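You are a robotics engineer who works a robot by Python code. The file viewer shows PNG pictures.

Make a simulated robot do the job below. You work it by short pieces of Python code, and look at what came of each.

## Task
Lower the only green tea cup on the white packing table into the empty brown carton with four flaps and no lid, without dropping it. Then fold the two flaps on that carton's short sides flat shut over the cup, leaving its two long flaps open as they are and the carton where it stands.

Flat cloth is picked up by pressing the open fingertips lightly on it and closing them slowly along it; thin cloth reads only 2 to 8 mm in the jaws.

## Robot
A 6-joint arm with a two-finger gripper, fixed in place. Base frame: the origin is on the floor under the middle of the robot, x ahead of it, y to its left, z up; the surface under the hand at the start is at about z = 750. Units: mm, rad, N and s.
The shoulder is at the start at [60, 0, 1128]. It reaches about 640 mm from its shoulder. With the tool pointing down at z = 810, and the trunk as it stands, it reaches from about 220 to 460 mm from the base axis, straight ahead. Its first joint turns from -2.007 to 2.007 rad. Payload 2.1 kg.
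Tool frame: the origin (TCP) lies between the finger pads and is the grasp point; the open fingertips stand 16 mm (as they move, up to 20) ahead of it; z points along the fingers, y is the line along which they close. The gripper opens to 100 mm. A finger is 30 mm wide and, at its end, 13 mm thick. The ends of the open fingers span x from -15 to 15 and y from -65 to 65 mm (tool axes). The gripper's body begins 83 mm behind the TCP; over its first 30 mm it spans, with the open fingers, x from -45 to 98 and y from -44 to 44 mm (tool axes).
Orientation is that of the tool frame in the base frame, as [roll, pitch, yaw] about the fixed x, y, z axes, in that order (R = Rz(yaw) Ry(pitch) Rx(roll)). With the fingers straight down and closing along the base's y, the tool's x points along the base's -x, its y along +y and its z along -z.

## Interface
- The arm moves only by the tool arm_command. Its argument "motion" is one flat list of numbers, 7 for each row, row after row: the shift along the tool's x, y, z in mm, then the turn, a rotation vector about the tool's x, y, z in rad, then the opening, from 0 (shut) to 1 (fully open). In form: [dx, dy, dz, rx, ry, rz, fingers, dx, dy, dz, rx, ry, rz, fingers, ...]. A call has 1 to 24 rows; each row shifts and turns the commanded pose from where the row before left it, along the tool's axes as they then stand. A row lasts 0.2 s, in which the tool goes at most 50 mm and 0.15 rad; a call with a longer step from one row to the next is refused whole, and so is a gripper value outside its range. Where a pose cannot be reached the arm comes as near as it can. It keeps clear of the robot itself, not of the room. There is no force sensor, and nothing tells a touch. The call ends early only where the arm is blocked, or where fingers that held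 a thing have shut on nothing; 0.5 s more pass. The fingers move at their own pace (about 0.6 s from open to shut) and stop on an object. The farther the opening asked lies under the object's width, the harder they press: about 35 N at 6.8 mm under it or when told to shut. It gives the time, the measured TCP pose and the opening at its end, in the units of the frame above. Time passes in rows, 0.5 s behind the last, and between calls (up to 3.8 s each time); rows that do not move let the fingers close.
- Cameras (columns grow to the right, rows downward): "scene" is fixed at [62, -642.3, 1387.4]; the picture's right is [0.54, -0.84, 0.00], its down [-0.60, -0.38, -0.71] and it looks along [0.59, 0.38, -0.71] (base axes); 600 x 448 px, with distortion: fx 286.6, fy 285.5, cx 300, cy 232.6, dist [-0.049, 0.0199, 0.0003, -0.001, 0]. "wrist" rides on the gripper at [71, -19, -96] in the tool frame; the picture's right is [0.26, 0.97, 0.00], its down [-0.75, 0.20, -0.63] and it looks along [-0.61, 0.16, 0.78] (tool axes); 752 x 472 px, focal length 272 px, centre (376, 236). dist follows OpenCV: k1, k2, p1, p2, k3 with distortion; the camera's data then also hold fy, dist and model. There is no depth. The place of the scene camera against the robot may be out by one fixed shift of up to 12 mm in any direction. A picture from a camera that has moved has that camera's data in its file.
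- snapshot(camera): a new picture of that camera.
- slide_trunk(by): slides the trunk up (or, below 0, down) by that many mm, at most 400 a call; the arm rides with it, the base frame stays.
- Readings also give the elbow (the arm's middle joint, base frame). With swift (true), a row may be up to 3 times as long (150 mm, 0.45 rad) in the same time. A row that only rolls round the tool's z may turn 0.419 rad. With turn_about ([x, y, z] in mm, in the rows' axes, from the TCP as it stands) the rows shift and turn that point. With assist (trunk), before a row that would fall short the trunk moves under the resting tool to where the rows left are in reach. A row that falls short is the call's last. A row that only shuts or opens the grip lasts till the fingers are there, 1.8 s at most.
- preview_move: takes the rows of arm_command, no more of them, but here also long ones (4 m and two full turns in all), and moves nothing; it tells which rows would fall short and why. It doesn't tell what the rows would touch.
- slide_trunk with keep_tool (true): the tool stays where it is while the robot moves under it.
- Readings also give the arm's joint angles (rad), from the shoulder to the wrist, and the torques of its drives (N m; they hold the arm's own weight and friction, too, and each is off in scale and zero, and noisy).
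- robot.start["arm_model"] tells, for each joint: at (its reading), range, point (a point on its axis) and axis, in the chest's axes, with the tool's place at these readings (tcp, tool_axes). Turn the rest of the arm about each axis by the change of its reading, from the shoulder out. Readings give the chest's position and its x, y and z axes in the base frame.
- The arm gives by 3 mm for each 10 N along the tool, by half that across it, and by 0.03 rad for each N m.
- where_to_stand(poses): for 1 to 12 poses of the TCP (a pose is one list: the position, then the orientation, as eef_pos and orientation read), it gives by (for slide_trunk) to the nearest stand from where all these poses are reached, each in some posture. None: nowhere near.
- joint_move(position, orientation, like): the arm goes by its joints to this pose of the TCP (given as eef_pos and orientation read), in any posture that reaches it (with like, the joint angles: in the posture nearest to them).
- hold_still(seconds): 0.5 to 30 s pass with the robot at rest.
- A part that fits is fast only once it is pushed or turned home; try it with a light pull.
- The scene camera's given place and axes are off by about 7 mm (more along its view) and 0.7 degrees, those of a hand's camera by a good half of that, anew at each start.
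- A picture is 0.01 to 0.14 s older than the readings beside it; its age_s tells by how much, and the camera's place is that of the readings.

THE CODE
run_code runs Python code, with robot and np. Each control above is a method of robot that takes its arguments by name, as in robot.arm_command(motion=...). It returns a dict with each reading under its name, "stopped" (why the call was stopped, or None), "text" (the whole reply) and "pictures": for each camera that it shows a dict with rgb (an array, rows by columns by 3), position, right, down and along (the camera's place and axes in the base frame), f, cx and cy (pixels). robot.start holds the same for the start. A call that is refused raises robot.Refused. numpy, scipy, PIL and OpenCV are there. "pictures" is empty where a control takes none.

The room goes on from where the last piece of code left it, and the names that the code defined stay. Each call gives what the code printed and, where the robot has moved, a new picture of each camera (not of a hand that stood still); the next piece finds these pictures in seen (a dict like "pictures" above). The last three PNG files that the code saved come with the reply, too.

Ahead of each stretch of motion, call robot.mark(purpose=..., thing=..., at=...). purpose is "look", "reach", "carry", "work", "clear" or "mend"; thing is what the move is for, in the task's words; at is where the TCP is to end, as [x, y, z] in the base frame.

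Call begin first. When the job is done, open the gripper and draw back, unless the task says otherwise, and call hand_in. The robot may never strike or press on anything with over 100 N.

Request:
begin()

```text
The code runs in /workdir/runs/start0.
time: 0.0
eef_pos: [253.3, -209.6, 1118.6]
orientation: [-3.141, -0.001, 3.141]
grip_width: 99.8
joint angles: [0.827, 0.243, 0.0, 1.447, 0.0, 1.454, -0.827]
joint torques: [-0.33, -4.95, 0.19, -2.61, 0.02, 0.0, 0.01]
elbow: [118.0, -59.8, 1332.9]
trunk travel left (down, up): [-763.0, 227.0]
chest position: [0.0, 0.1, 1128.9]
chest axes: [[1.0, 0.0002, 0.0], [-0.0002, 1.0, -0.0001], [0.0, 0.0001, 1.0]]
at 0 s; pictures: scene, wrist
```

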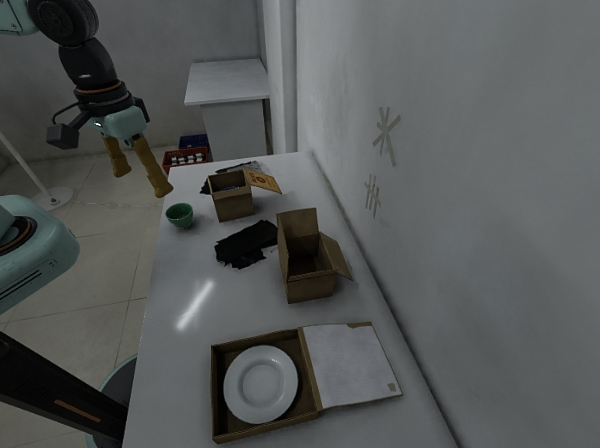

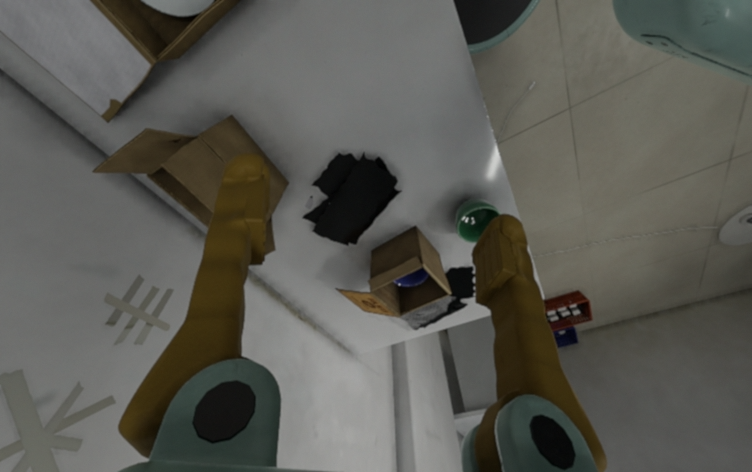

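```python
from PIL import Image
import cv2, json
s=robot.start
for k,v in s.items():
    if k not in('pictures',): print(k, v)
for c,p in s['pictures'].items():
    print(c,{k:v for k,v in p.items() if k!='rgb'})
def crop(p,box,sc,name,gam=0.7):
    im=p['rgb'] if isinstance(p,dict) else p
    x0,y0,x1,y1=box
    a=im[y0:y1,x0:x1].astype(float)/255
    a=(a**gam*255).astype(np.uint8)
    a=cv2.resize(a,None,fx=sc,fy=sc,interpolation=cv2.INTER_CUBIC)
    Image.fromarray(a).save(name)
crop(s['pictures']['scene'],(250,190,370,320),8,'a.png')
crop(s['pictures']['scene'],(150,150,300,280),7,'b.png')
crop(s['pictures']['wrist'],(80,90,320,290),5,'c.png')
```

```text
stopped None
text time: 0.0
eef_pos: [253.3, -209.6, 1118.6]
orientation: [-3.141, -0.001, 3.141]
grip_width: 99.8
joint angles: [0.827, 0.243, 0.0, 1.447, 0.0, 1.454, -0.827]
joint torques: [-0.33, -4.95, 0.19, -2.61, 0.02, 0.0, 0.01]
elbow: [118.0, -59.8, 1332.9]
trunk travel left (down, up): [-763.0, 227.0]
chest position: [0.0, 0.1, 1128.9]
chest axes: [[1.0, 0.0002, 0.0], [-0.0002, 1.0, -0.0001], [0.0, 0.0001, 1.0]]
time 0.0
eef_pos [253.3, -209.6, 1118.6]
orientation [-3.141, -0.001, 3.141]
grip_width 99.8
joint angles [0.827, 0.243, 0.0, 1.447, 0.0, 1.454, -0.827]
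joint torques [-0.33, -4.95, 0.19, -2.61, 0.02, 0.0, 0.01]
elbow [118.0, -59.8, 1332.9]
trunk travel left (down, up) [-763.0, 227.0]
chest position [0.0, 0.1, 1128.9]
chest axes [[1.0, 0.0002, 0.0], [-0.0002, 1.0, -0.0001], [0.0, 0.0001, 1.0]]
arm_model {'at': [0.82746, 0.24173, 0.0, 1.44635, 0.0, 1.45351, -0.82764], 'range': [[-1.95477, 1.95477], [-0.31416, 2.70526], [0.0, 0.0], [0.03491, 2.56563], [-2.86234, 2.86234], [-2.00713, 2.00713], [-3.00197, 3.00197]], 'point': [[60.0, -0.1, -100.0], [60.0, -0.1, 0.0], [70.6, -11.6, 63.7], [115.1, -60.0, 204.9], [160.8, -109.8, 227.1], [253.0, -210.0, 211.1], [253.0, -210.0, 141.1]], 'axis': [[0.0, 0.0001, -1.0], [0.7362, 0.6768, 0.0], [0.0, 0.0, 0.0], [0.7362, 0.6768, 0.0], [0.6721, -0.7311, -0.1171], [0.7362, 0.6768, 0.0], [0.0, 0.0, -1.0]], 'slides': [False, False, False, False, False, False, False], 'tcp': [253.0, -210.0, -8.9], 'tool_axes': [[-1.0, -0.0003, 0.0], [-0.0003, 1.0, 0.0], [0.0, 0.0, -1.0]]}
scene {'position': array([  62. , -642.3, 1387.4]), 'right': array([ 0.5409, -0.8411,  0.    ]), 'down': array([-0.5953, -0.3828, -0.7065]), 'along': array([ 0.5942,  0.3821, -0.7078]), 'f': 286.6, 'cx': 300.0, 'cy': 232.6, 'fy': 285.5, 'dist': array([-0.049 ,  0.0199,  0.0003, -0.001 ,  0.    ]), 'model': 'radial', 'age_s': 0.054}
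wrist {'position': array([ 182.5, -229.1, 1214.9]), 'right': array([-0.2582,  0.9661,  0.0015]), 'down': array([0.7503, 0.1995, 0.6303]), 'along': array([ 0.6086,  0.1639, -0.7764]), 'f': 271.7, 'cx': 376.0, 'cy': 236.0, 'age_s': 0.046}
at 0 s; pictures: a.png, b.png, c.png
```

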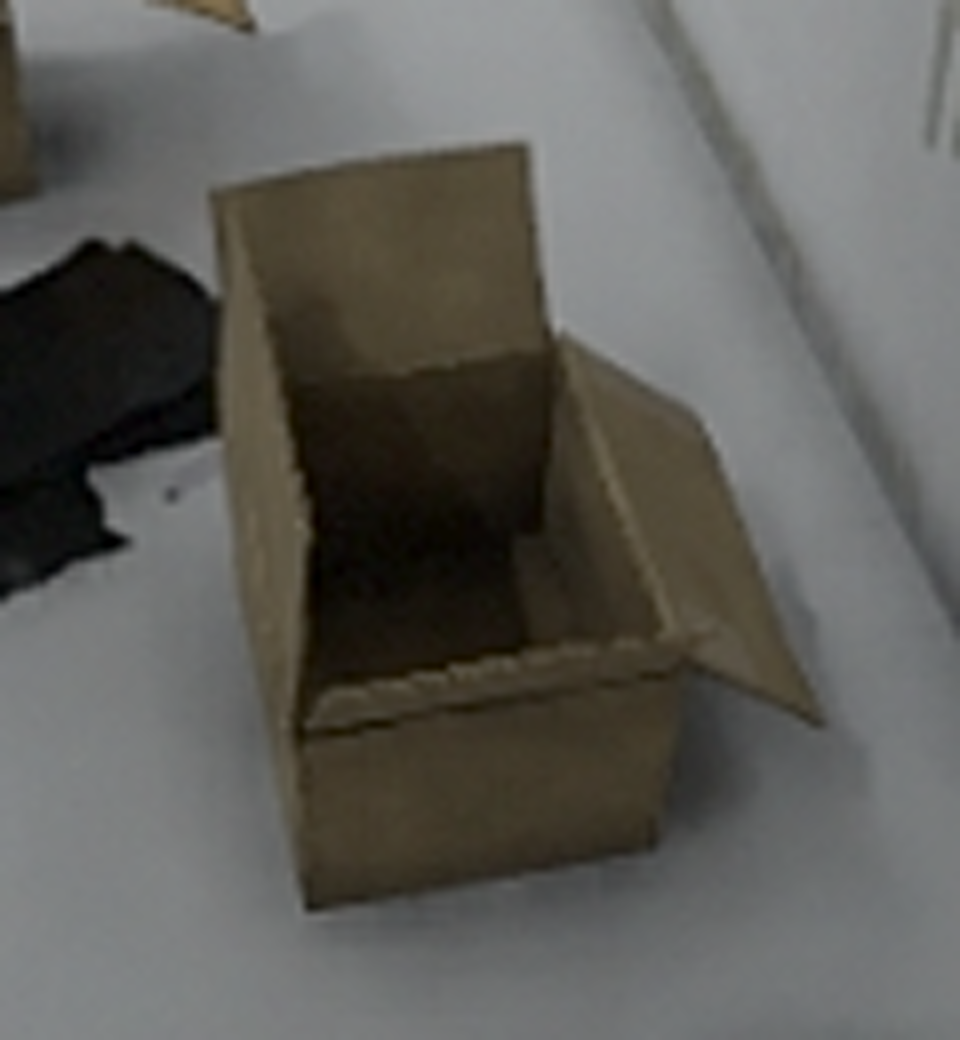

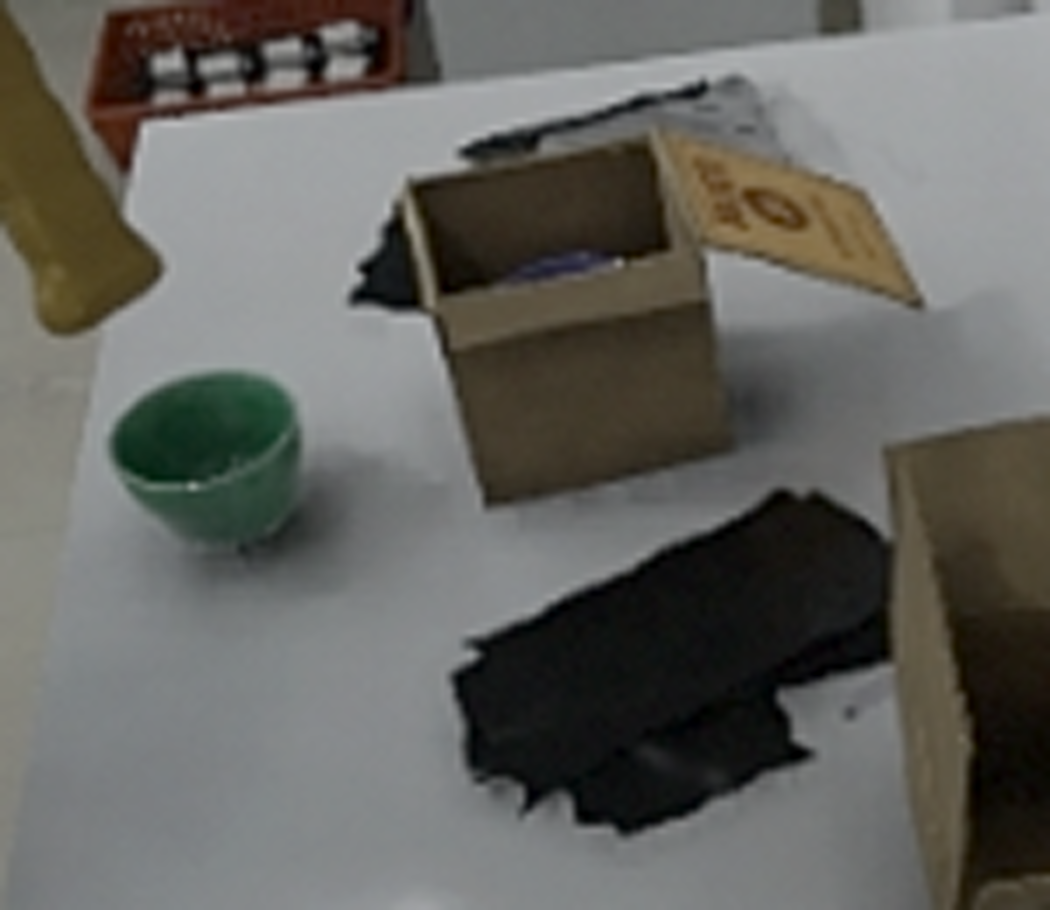

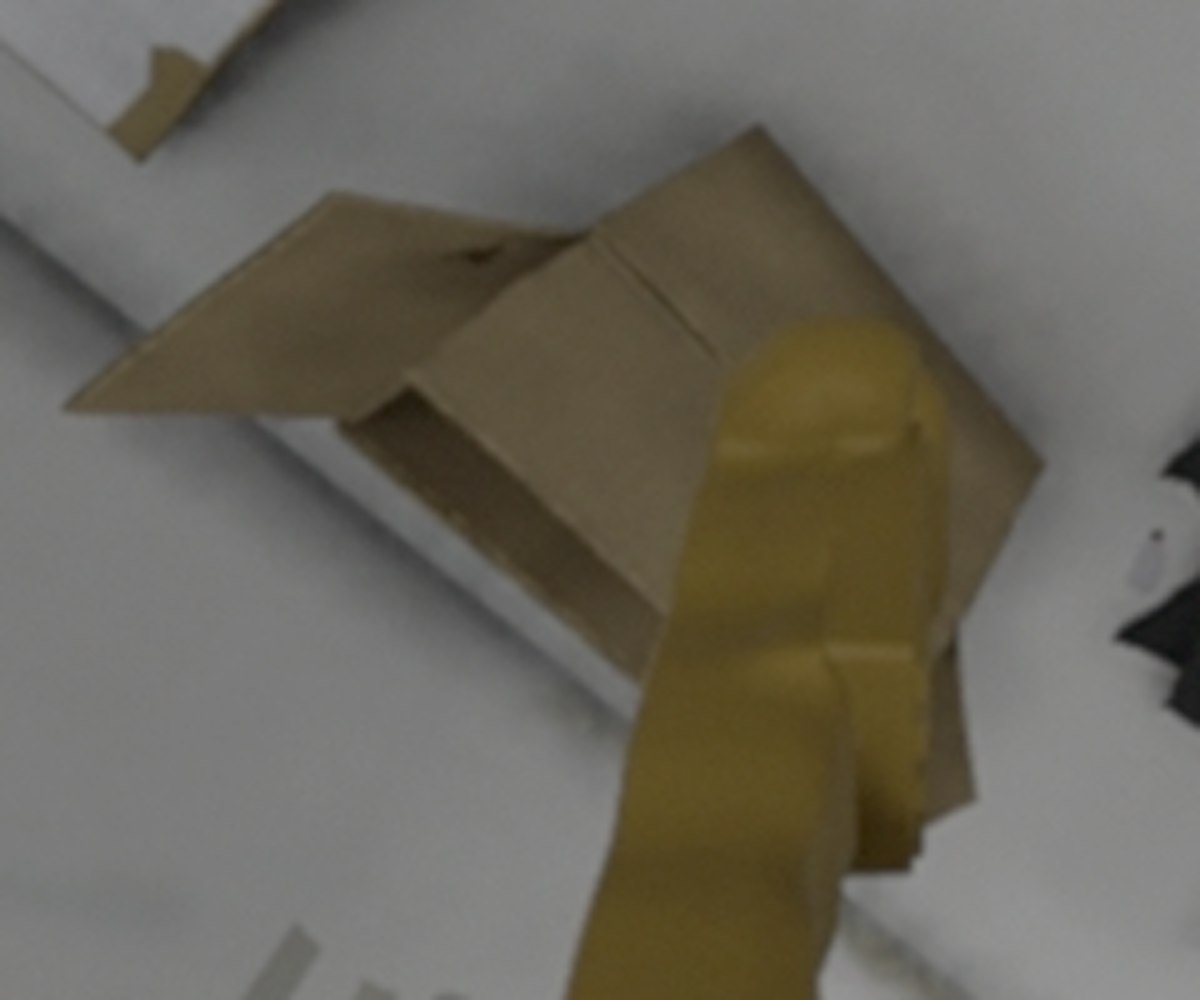

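```python
from scipy.spatial.transform import Rotation as Rot
def ray(p,u,v):
    fy=p.get('fy',p['f'])
    if 'dist' in p and p['dist'] is not None:
        K=np.array([[p['f'],0,p['cx']],[0,fy,p['cy']],[0,0,1]])
        x,y=cv2.undistortPoints(np.array([[[u,v]]],float),K,np.array(p['dist']))[0,0]
    else: x=(u-p['cx'])/p['f']; y=(v-p['cy'])/fy
    d=np.array(p['along'])+x*np.array(p['right'])+y*np.array(p['down'])
    return np.array(p['position'],float),d/np.linalg.norm(d)
def proj(p,P):
    P=np.atleast_2d(np.array(P,float))-p['position']
    z=P@p['along']; x=P@p['right']/z; y=P@p['down']/z
    if 'dist' in p and p['dist'] is not None:
        k1,k2,p1,p2,k3=p['dist']; r2=x*x+y*y
        g=1+k1*r2+k2*r2**2+k3*r2**3
        x,y=x*g+2*p1*x*y+p2*(r2+2*x*x), y*g+p1*(r2+2*y*y)+2*p2*x*y
    return np.stack([p['cx']+p['f']*x,p['cy']+p.get('fy',p['f'])*y],-1)
def onz(p,u,v,z):
    o,d=ray(p,u,v); return o+d*(z-o[2])/d[2]
def tri(obs):
    A=np.zeros((3,3));b=np.zeros(3);rs=[]
    for p,(u,v) in obs:
        o,d=ray(p,u,v);M=np.eye(3)-np.outer(d,d);A+=M;b+=M@o;rs.append((o,M))
    X=np.linalg.solve(A,b)
    return X.round(1),[round(float(np.linalg.norm(M@(X-o))),1) for o,M in rs]
def cp(org,sc):
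    return lambda X,Y:(org[0]+(X+.5)/sc-.5,org[1]+(Y+.5)/sc-.5)
S0=s['pictures']['scene'];W0=s['pictures']['wrist']
a=cp((250,190),8);c=cp((80,90),5);b=cp((150,150),7)
for n,pa,pc in [('B1',(307,910),(760,123)),('T1',(298,737),(592,232)),('T2',(683,665),(340,425)),('nearflapL',(318,700),(333,192)),('nearflapR',(712,632),(65,408)),('leftflapN',(310,520),(410,378)),('farflapL',(212,190),(975,797))]:
    print(n,tri([(S0,a(*pa)),(W0,c(*pc))]))
for n,pa in [('B1',(307,910)),('B2',(655,846))]: print(n,onz(S0,*a(*pa),750))
for n,pa in [('B1',(760,123)),('B4',(1045,465))]: print(n,onz(W0,*c(*pa),750))
print('cup',tri([(S0,b(204,430)),(W0,(478,224))]))
crop(W0,(330,170,530,340),6,'c.png')
```

```text
B1 (array([ 357.9, -415.5,  766.1]), [1.9, 1.9])
T1 (array([ 357.1, -418. ,  863.3]), [0.1, 0.1])
T2 (array([ 435.8, -495.7,  861.9]), [1.3, 1.3])
nearflapL (array([ 335.8, -440.1,  919.5]), [1.3, 1.3])
nearflapR (array([ 406.9, -513.4,  920. ]), [1.9, 1.9])
leftflapN (array([ 364.3, -417.9,  943.6]), [3.4, 3.4])
farflapL (array([ 478.5, -303.5,  918.6]), [1.5, 1.5])
B1 [ 367.65850771 -409.58761985  750.        ]
B2 [ 447.7875158  -490.83345087  750.        ]
B1 [ 362.13101183 -421.67712007  750.        ]
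B4 [ 463.36823599 -325.1410186   750.        ]
cup (array([416.6,  24.5, 821.2]), [0.3, 0.3])
at 0 s; pictures: c.png
```

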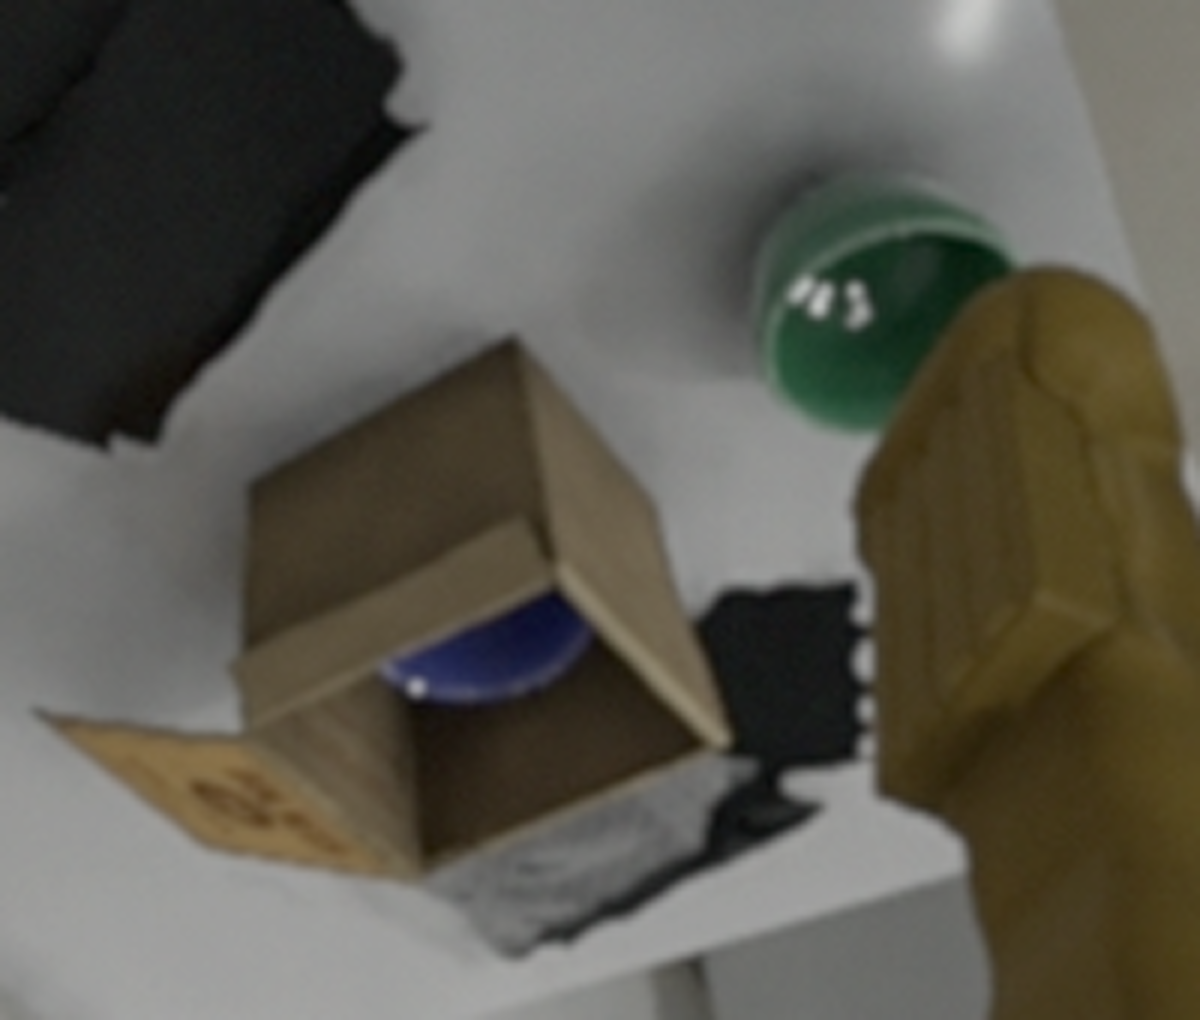

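```python
def Rtool(az,tilt,roll=0):
    # tool z leans outward (azimuth az) by tilt from straight down; roll about tool z
    R0=np.array([[-1,0,0],[0,1,0],[0,0,-1.]])
    return Rot.from_euler('z',az).as_matrix()@Rot.from_euler('y',-tilt).as_matrix()@R0@Rot.from_euler('z',roll).as_matrix()
def rpy(R): return Rot.from_matrix(R).as_euler('xyz').tolist()
az=np.radians(-46.5)
for r in (400,420,440,480,520,565):
    for t in (0,10,20,30,40,45):
        P=[60+r*np.cos(az),r*np.sin(az),800]
        try:
            o=robot.where_to_stand(poses=[P+rpy(Rtool(az,np.radians(t)))])
            print(r,t,o['text'].replace('\n',' | '))
        except Exception as e: print(r,t,'ERR',e)
```

```text
400 0 by: -100.0
400 10 by: -100.0
400 20 by: -100.0
400 30 by: 0.0
400 40 by: 0.0
400 45 by: 0.0
420 0 by: None
420 10 by: -100.0
420 20 by: -100.0
420 30 by: 0.0
420 40 by: 0.0
420 45 by: 0.0
440 0 by: None
440 10 by: -100.0
440 20 by: -100.0
440 30 by: -100.0
440 40 by: 0.0
440 45 by: 0.0
480 0 by: None
480 10 by: None
480 20 by: None
480 30 by: -100.0
480 40 by: -100.0
480 45 by: -100.0
520 0 by: None
520 10 by: None
520 20 by: None
520 30 by: None
520 40 by: -100.0
520 45 by: -200.0
565 0 by: None
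565 10 by: None
565 20 by: None
565 30 by: None
565 40 by: None
565 45 by: None
at 0 s; pictures: scene, wrist
```

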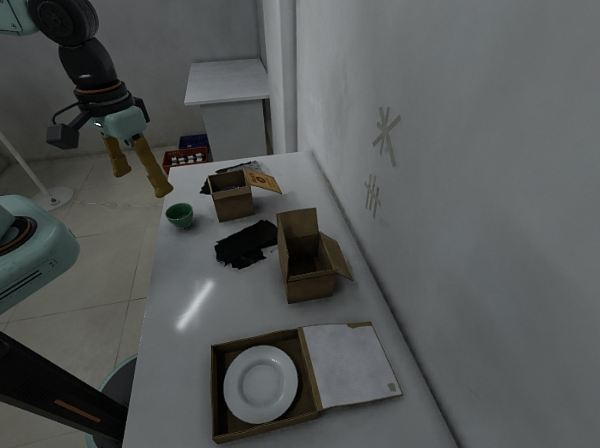

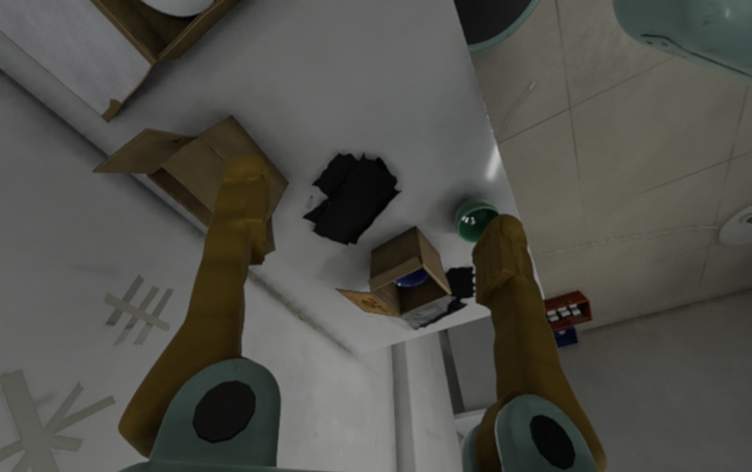

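```python
def avg(cam,n=6):
    ps=[robot.snapshot(camera=cam)['pictures'][cam] for _ in range(n)]
    p=dict(ps[0]); st=np.stack([q['rgb'].astype(float) for q in ps]); p['rgb']=st.mean(0); p['sd']=st.std(0).mean()
    return p
S0=avg('scene');W0=avg('wrist');print(S0['sd'],W0['sd'])
r=robot.snapshot(camera='scene');print(r['text'])
def crop(p,box,sc,name,gam=0.7,pts=None,lines=None,grid=0,stretch=True):
    im=p['rgb']
    x0,y0,x1,y1=box
    a=im[y0:y1,x0:x1].astype(np.float32)/255
    if stretch: a=np.clip(a/np.percentile(a,99.5),0,1)
    a=cv2.resize(a**gam,None,fx=sc,fy=sc,interpolation=cv2.INTER_CUBIC)
    a=np.ascontiguousarray((np.clip(a,0,1)*255).astype(np.uint8))
    f=lambda q:(int(round((q[0]-x0+.5)*sc-.5)),int(round((q[1]-y0+.5)*sc-.5)))
    if pts is not None:
        for q in proj(p,pts): cv2.circle(a,f(q),3,(255,0,0),-1)
    if lines is not None:
        for L in lines:
            q=proj(p,L)
            for i in range(len(q)-1): cv2.line(a,f(q[i]),f(q[i+1]),(255,0,0),1,cv2.LINE_AA)
    Image.fromarray(a).save(name)
crop(S0,(268,200,360,310),11,'a.png',gam=.55)
crop(W0,(85,105,295,260),6,'c.png',gam=.9)
crop(S0,(0,0,600,448),2,'b.png',gam=.6)
```

```text
0.6627886192487927 5.061021159806268
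taken
at 0 s; pictures: a.png, c.png, b.png
```

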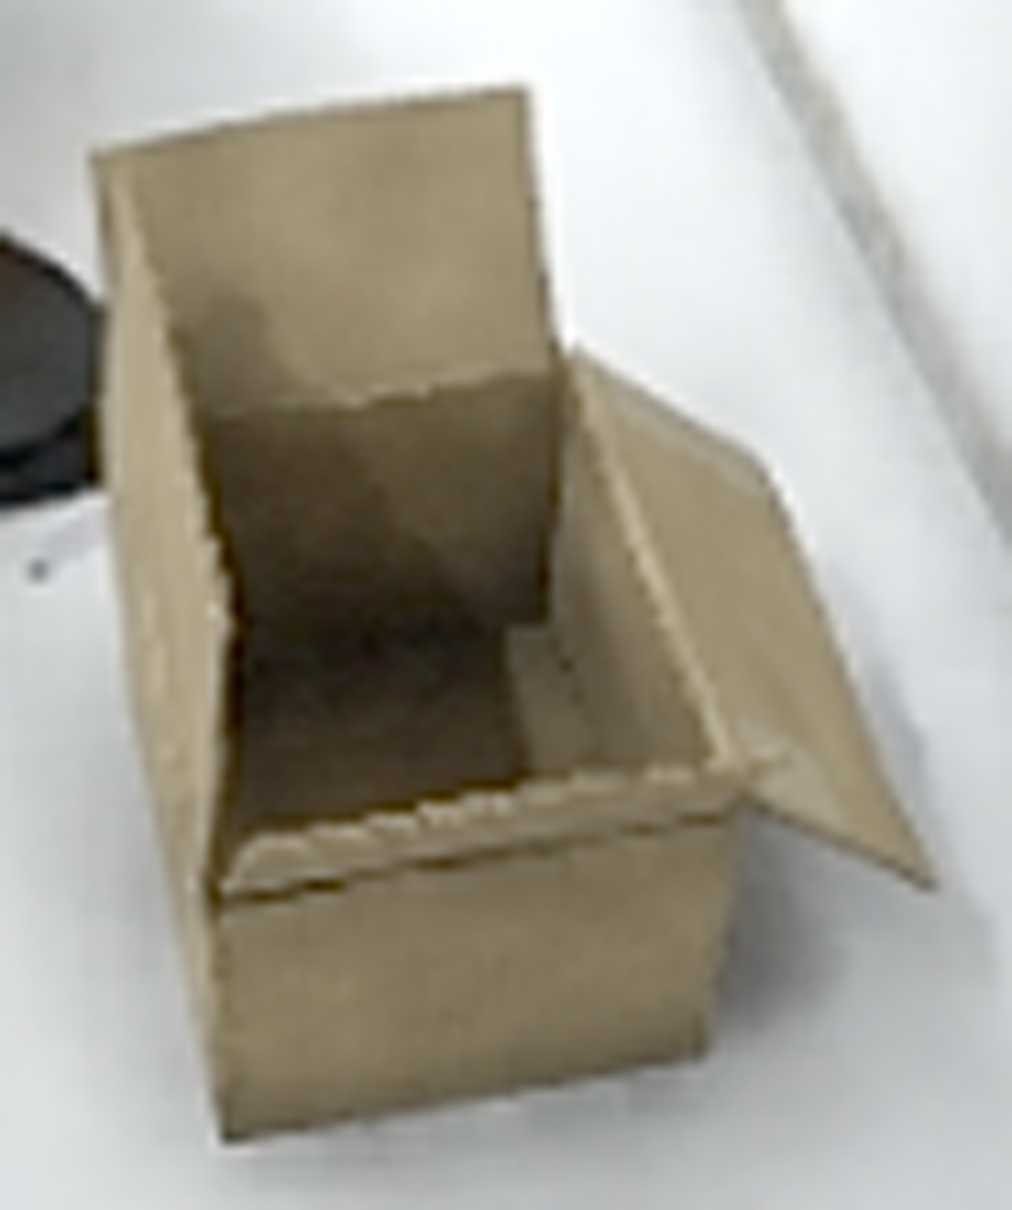

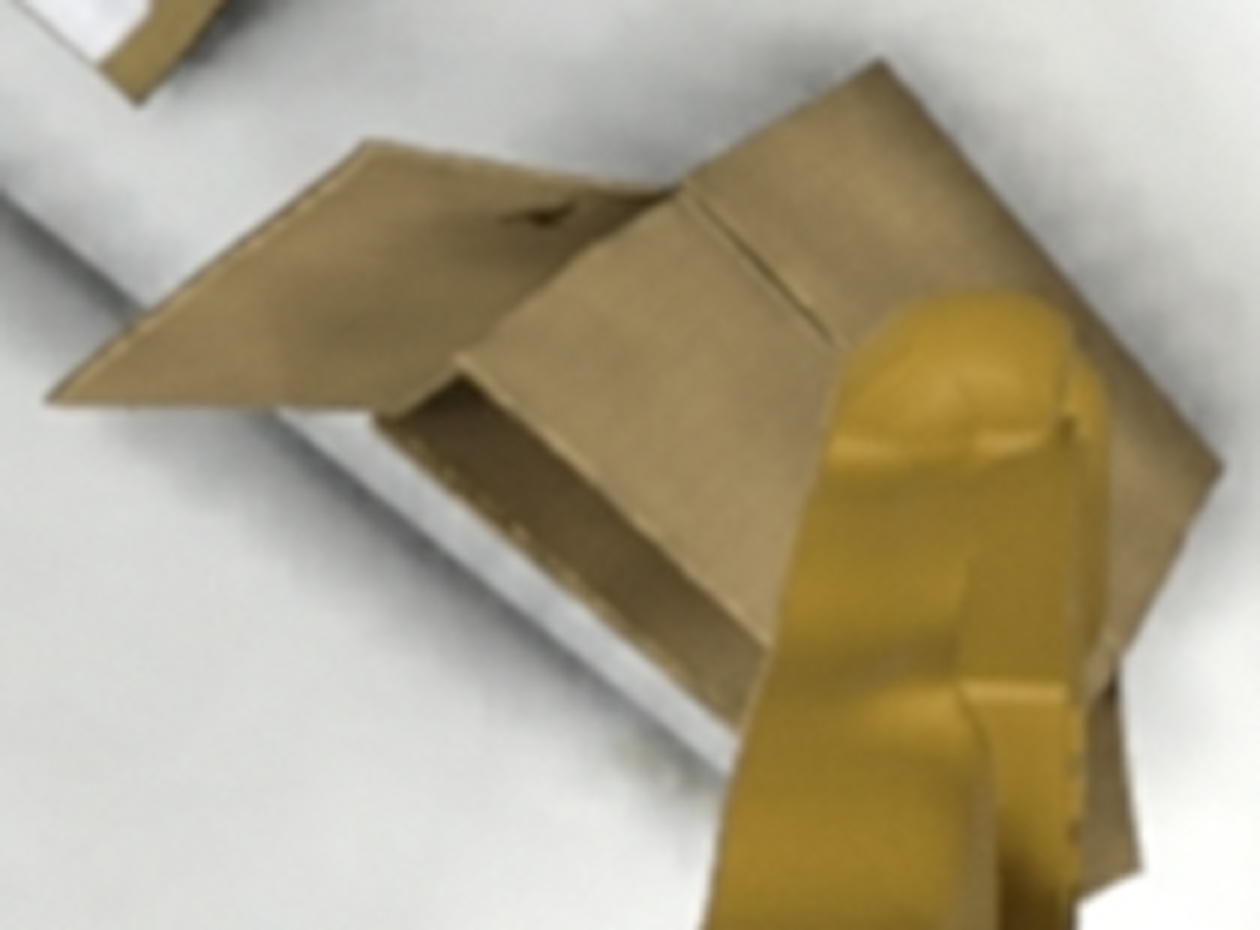

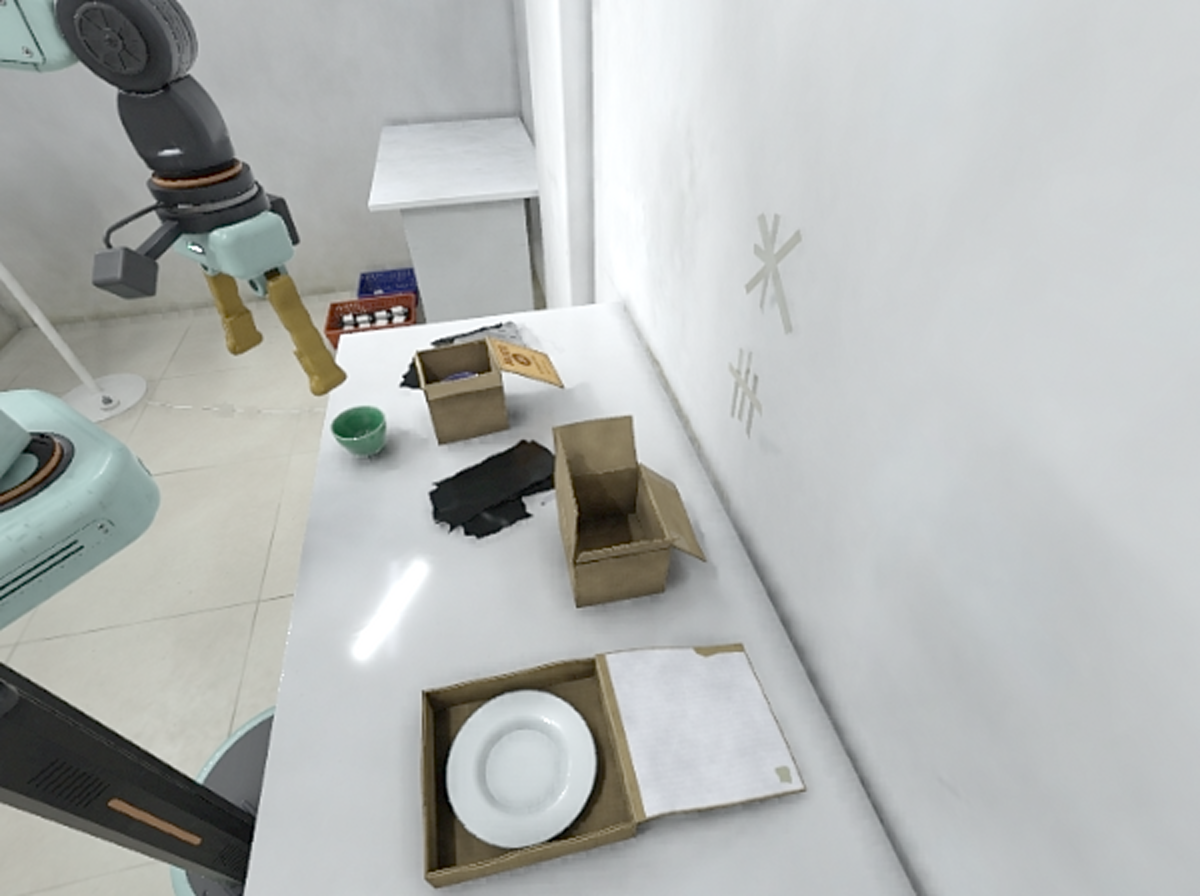

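```python
from scipy.optimize import least_squares
a=cp((268,200),11);c=cp((85,105),6);b=cp((150,150),7);d=cp((330,170),6);e=cp((0,0),2);c0=cp((80,90),5)
def adj(p,dx,local=False):
    q=dict(p);M=np.stack([p['right'],p['down'],p['along']],1)
    M2=M@Rot.from_rotvec(dx[3:6]).as_matrix()
    q['position']=p['position']+M@dx[:3];q['right'],q['down'],q['along']=M2.T
    return q
def carton(x):
    cx,cy,yaw,Wd,L,H,z0,ls,ll,aN,aF,aA,aB,g=x[:14]
    u=np.array([np.cos(yaw),np.sin(yaw),0]);v=np.array([-u[1],u[0],0]);z=np.array([0,0,1.]);C=np.array([cx,cy,z0])
    P={}
    for n,(su,sv) in {'1':(-1,-1),'2':(1,-1),'3':(1,1),'4':(-1,1)}.items():
        P['B'+n]=C+su*u*Wd/2+sv*v*L/2;P['T'+n]=P['B'+n]+H*z
        an=aA if sv<0 else aB
        P['S'+n]=P['T'+n]-su*u*g+ls*(-sv*v*np.cos(an)+z*np.sin(an))
        an=aN if su<0 else aF
        P['L'+n]=P['T'+n]+2*z+ll*(-su*u*np.cos(an)+z*np.sin(an))
    return P
obsS={'B1':a(222,1143),'B2':a(705,1053),'T1':a(215,905),'T2':a(742,812),'T3':a(570,362),'S4':a(92,155),'S3':a(528,86),'L3':a(765,460),'L2':a(938,890),'L1':a(232,615),'L4':a(120,165),'S1':a(250,842),'S2':a(795,752)}
obsW={'B1':c(882,57),'B4':c(1226,467),'T1':c(682,184),'L1':c(457,358),'S1':c(366,140),'S2':c(43,404),'T2':c(372,418),'S4':c(1142,868),'T4':c(1120,655)}
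free=[(b(487,506),d(515,337),1),(b(735,445),d(250,487),1),(b(922,307),d(37,711),0),(b(862,190),d(200,845),0),(b(408,180),d(728,748),0),(b(655,130),d(420,880),0),(e(742,644),c(140,105),0),(a(38,570),c0(1157,536),1)]
x0=np.r_[449,-410,-.78,112,140,100,750,65,60,1.57,3.2,2.1,2.1,3,np.zeros(12),np.concatenate([tri([(S0,f[0]),(W0,f[1])])[0] for f in free])]
def res(x):
    P=carton(x);S=adj(S0,x[14:20]);W=adj(W0,x[20:26]);r=[]
    for k,q in obsS.items(): r+=list((proj(S,P[k])[0]-q)/.6)
    for k,q in obsW.items(): r+=list((proj(W,P[k])[0]-q)/.7)
    for i,f in enumerate(free):
        X=x[26+3*i:29+3*i];r+=list((proj(S,X)[0]-f[0])/.5)+list((proj(W,X)[0]-f[1])/.5)
        if f[2]: r.append((X[2]-x[6])/1)
    r+=list(x[14:17]/[6,6,9])+list(x[17:20]/.009)+list(x[20:23]/3)+list(x[23:26]/.005)+[(x[6]-750)/4]
    return np.array(r)
o=least_squares(res,x0,x_scale='jac');X=o.x
np.set_printoptions(suppress=True,precision=3,linewidth=150)
print(o.cost,X[:14],np.degrees(X[[2,9,10,11,12]]),X[14:26],sep='\n');print(o.fun.round(1))
P=carton(X)
for k in P: print(k,P[k].round(1),np.hypot(P[k][0]-60,P[k][1]).round(1))
Sc=adj(S0,X[14:20]);Wc=adj(W0,X[20:26])
print(X[26:].reshape(-1,3))
print('cup',tri([(Sc,b(204,430)),(Wc,(478,224))]))
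for q in [(125,447),(171,167),(310,151),(459,447)]: print(onz(Sc,*q,X[6]))
crop(S0,(160,195,200,235),24,'a.png',gam=.7)
crop(W0,(445,190,510,250),16,'c.png',gam=.8)
crop(S0,(30,0,200,210),5,'b.png',gam=.6)
```

```text
30.50619829849787
[ 452.119 -410.805   -0.799  112.072  138.067  101.379  752.552   64.956   76.895    1.497    3.925    2.108    2.09     3.04 ]
[-45.801  85.748 224.913 120.762 119.745]
[ 1.058  7.155 -8.801  0.005  0.006  0.005  0.848  0.839  1.795 -0.001  0.003 -0.002]
[ 0.8  0.3 -1.2  0.9 -0.2 -3.  -1.1 -2.5  0.  -1.8 -0.2 -0.8  1.   0.5  0.1  0.7  1.1  1.  -0.2  3.  -0.3  0.   0.2  1.  -0.1  0.6 -0.8  0.3 -1.
 -0.5  1.4  1.3 -1.6 -1.   0.4  0.6  0.1  0.2 -0.   0.  -0.2  1.   1.7 -1.9 -0.  -0.4 -0.1 -0.2 -0.1 -0.2  0.6 -0.1  0.4 -0.   0.  -0.1  0.  -0.1
 -0.   0.1  0.   0.1 -0.   0.1 -0.   0.1  0.  -0.2 -0.  -0.2  0.1 -0.2  0.  -0.1  0.2 -0.1  0.1 -0.1  0.1  0.2  1.2 -1.   0.6  0.7  0.5  0.3  0.3
  0.6 -0.1  0.6 -0.5  0.6]
B1 [ 363.6 -418.8  752.6] 517.2
T1 [ 363.6 -418.8  853.9] 517.2
S1 [ 341.9 -444.1  909.7] 526.0
L1 [ 367.5 -422.8  932.6] 522.9
B2 [ 441.7 -499.1  752.6] 628.3
T2 [ 441.7 -499.1  853.9] 628.3
S2 [ 415.8 -520.1  909.7] 630.1
L2 [ 479.7 -538.1  801.6] 682.4
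B3 [ 540.7 -402.9  752.6] 627.2
T3 [ 540.7 -402.9  853.9] 627.2
S3 [ 561.7 -378.2  910.3] 628.3
L3 [ 578.6 -441.9  801.6] 681.4
B4 [ 462.5 -322.5  752.6] 515.8
T4 [ 462.5 -322.5  853.9] 515.8
S4 [ 487.8 -302.2  910.3] 523.8
L4 [ 466.5 -326.6  932.6] 521.5
[[ 496.782  -55.2    752.502]
 [ 591.35  -127.617  752.548]
 [ 665.744 -189.734  814.73 ]
 [ 722.897 -113.268  820.63 ]
 [ 567.465   34.217  861.89 ]
 [ 651.197  -48.219  872.595]
 [ 429.831 -615.064  749.89 ]
 [ 483.217 -277.27   752.625]]
cup (array([425.4,  34.9, 808.7]), [0.5, 0.5])
[ -44.983 -335.722  752.552]
[637.559 353.151 752.552]
[1057.644  -68.095  752.552]
[ 279.851 -850.579  752.552]
at 0 s; pictures: a.png, c.png, b.png
```

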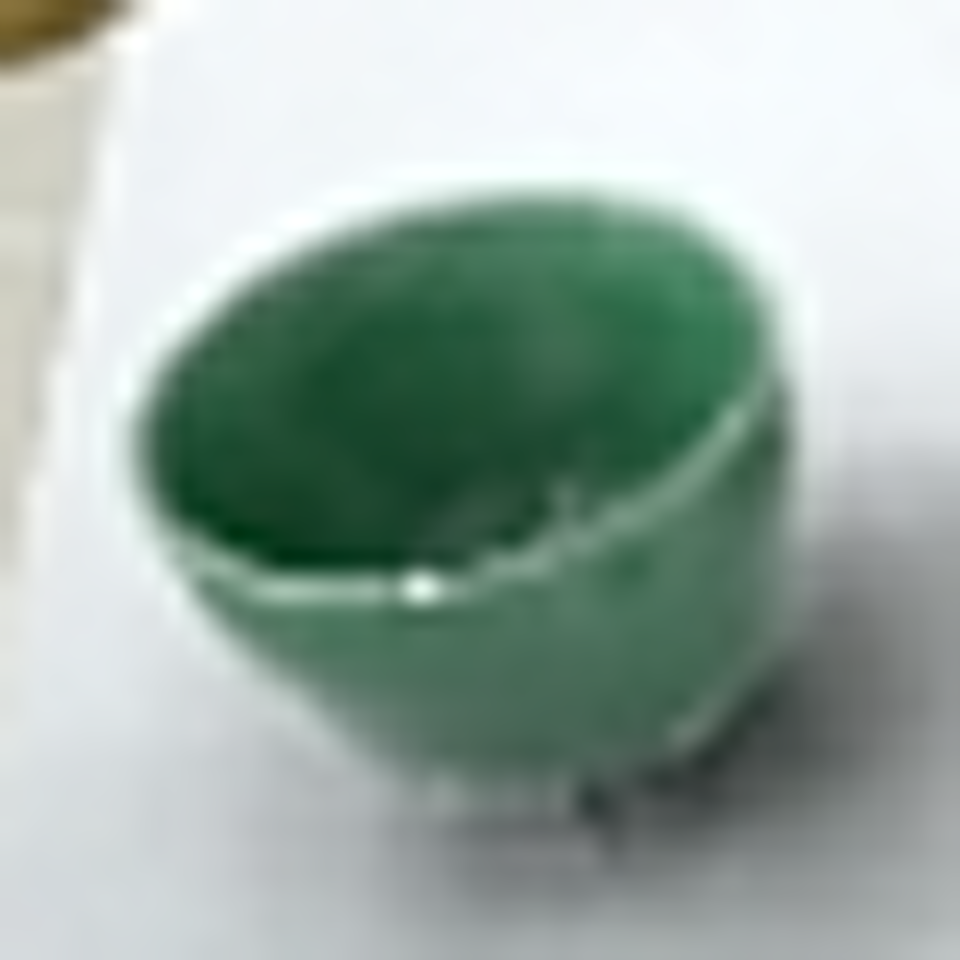

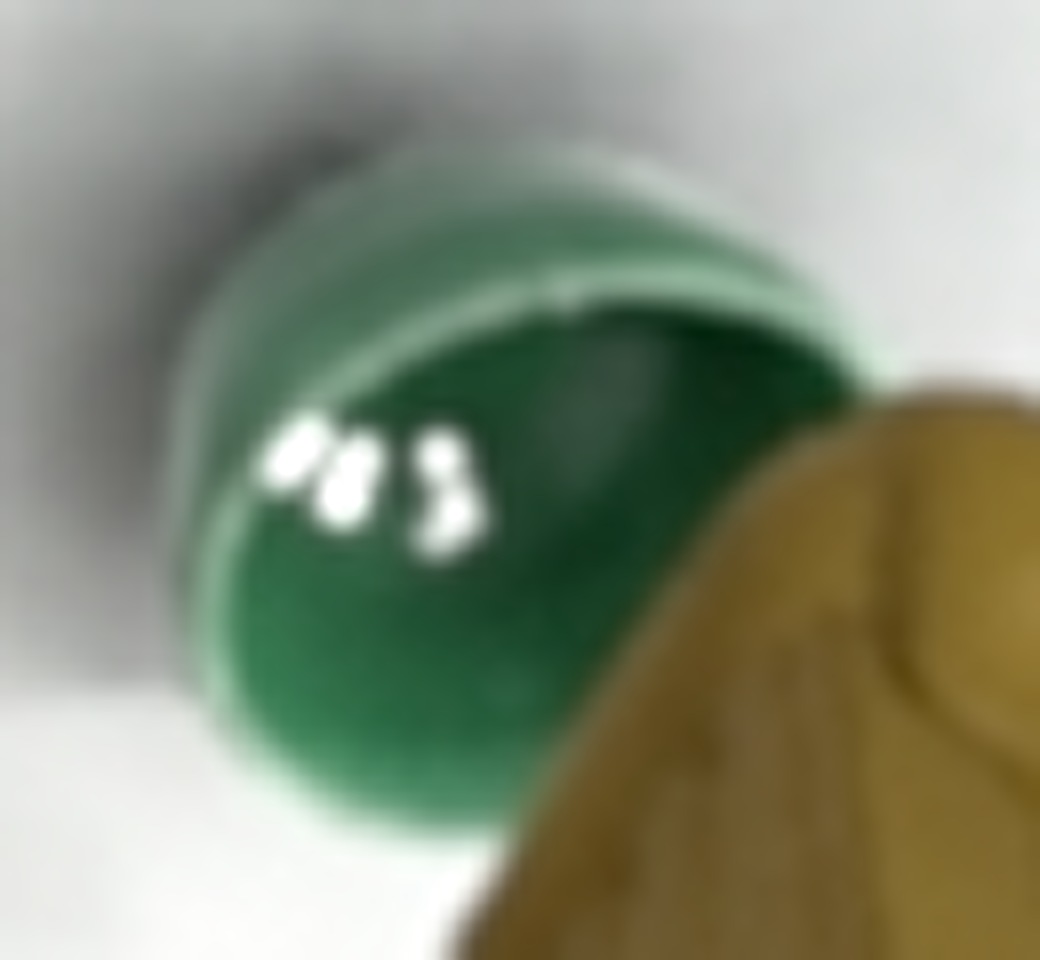

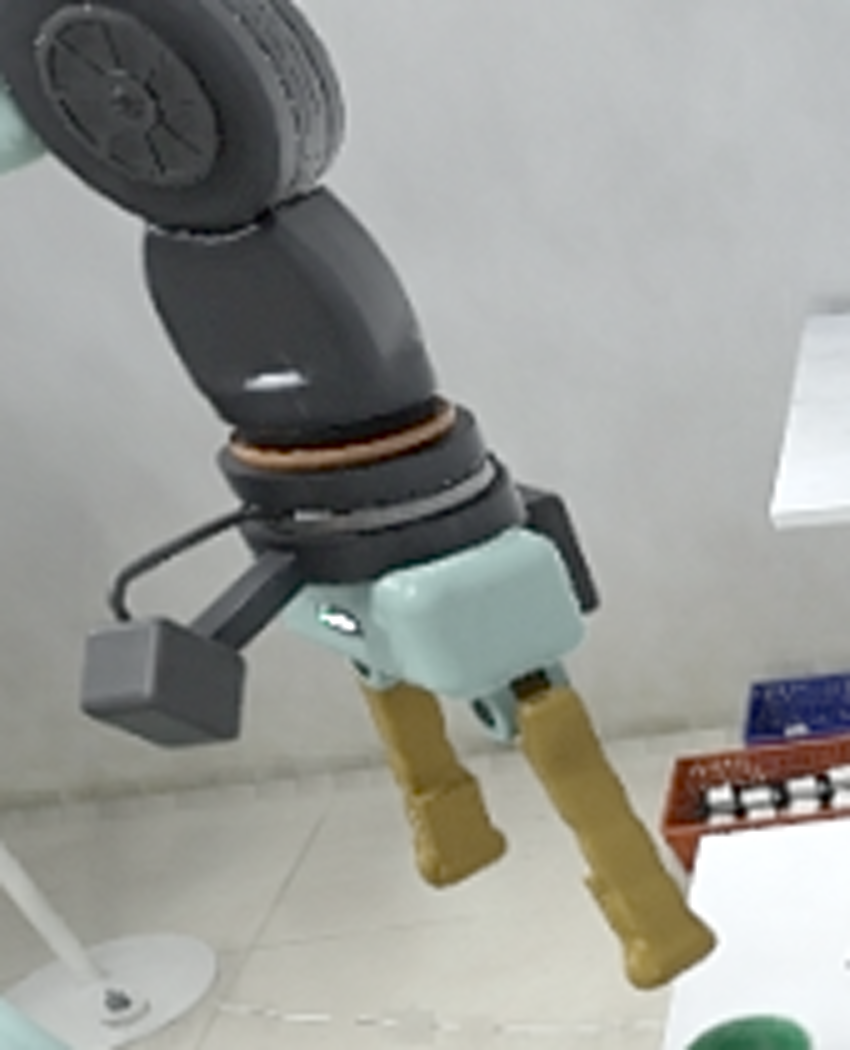

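```python
def Rm(o): return Rot.from_euler('xyz',o).as_matrix()
cur={'p':np.array(s['eef_pos']),'R':Rm(s['orientation'])}
def row(p0,R0,p1,R1,g): return list(R0.T@(np.array(p1)-p0))+list(Rot.from_matrix(R0.T@R1).as_rotvec())+[g]
for rw in (405,412,416,420,422,424,428):
    R=Rtool(az,np.radians(45));Pw=np.array([60+rw*np.cos(az),rw*np.sin(az),1128.9]);Pt=Pw+220*R[:,2]
    o=robot.preview_move(motion=[float(v) for v in row(cur['p'],cur['R'],Pt,R,1)])
    print(rw,o['text'])
crop(W0,(100,130,320,472),4,'a.png',gam=.7)
crop(W0,(430,190,630,472),4,'c.png',gam=.7)
Rt=cur['R'];pt=cur['p']
T=lambda L:[pt+Rt@np.array(q,float) for q in L]
lines=[T([(-15,sg*65,16),(15,sg*65,16),(15,sg*50,16),(-15,sg*50,16),(-15,sg*65,16)]) for sg in(1,-1)]+[T([(-45,-44,z),(98,-44,z),(98,44,z),(-45,44,z),(-45,-44,z)]) for z in(-83,-113)]+[T([(0,0,0),(0,0,-220)])]
crop(Sc,(20,0,200,210),5,'b.png',gam=.6,lines=lines,pts=T([(71,-19,-96)]))
```

```text
405 every row is in reach
412 every row is in reach
416 every row is in reach
420 every row is in reach
422 every row is in reach
424 every row is in reach
428 would fall short: row 1 (row 1: the arm is stretched; short by 6.0 mm and 0.017 rad; no clear posture reaches the last pose from here; it does with the tool turned by [-0.384, -0.367, 0.0] rad about the base axes; with assist the robot looks for a place from which the rows are in reach)
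at 0 s; pictures: scene, wrist, a.png, c.png, b.png
```

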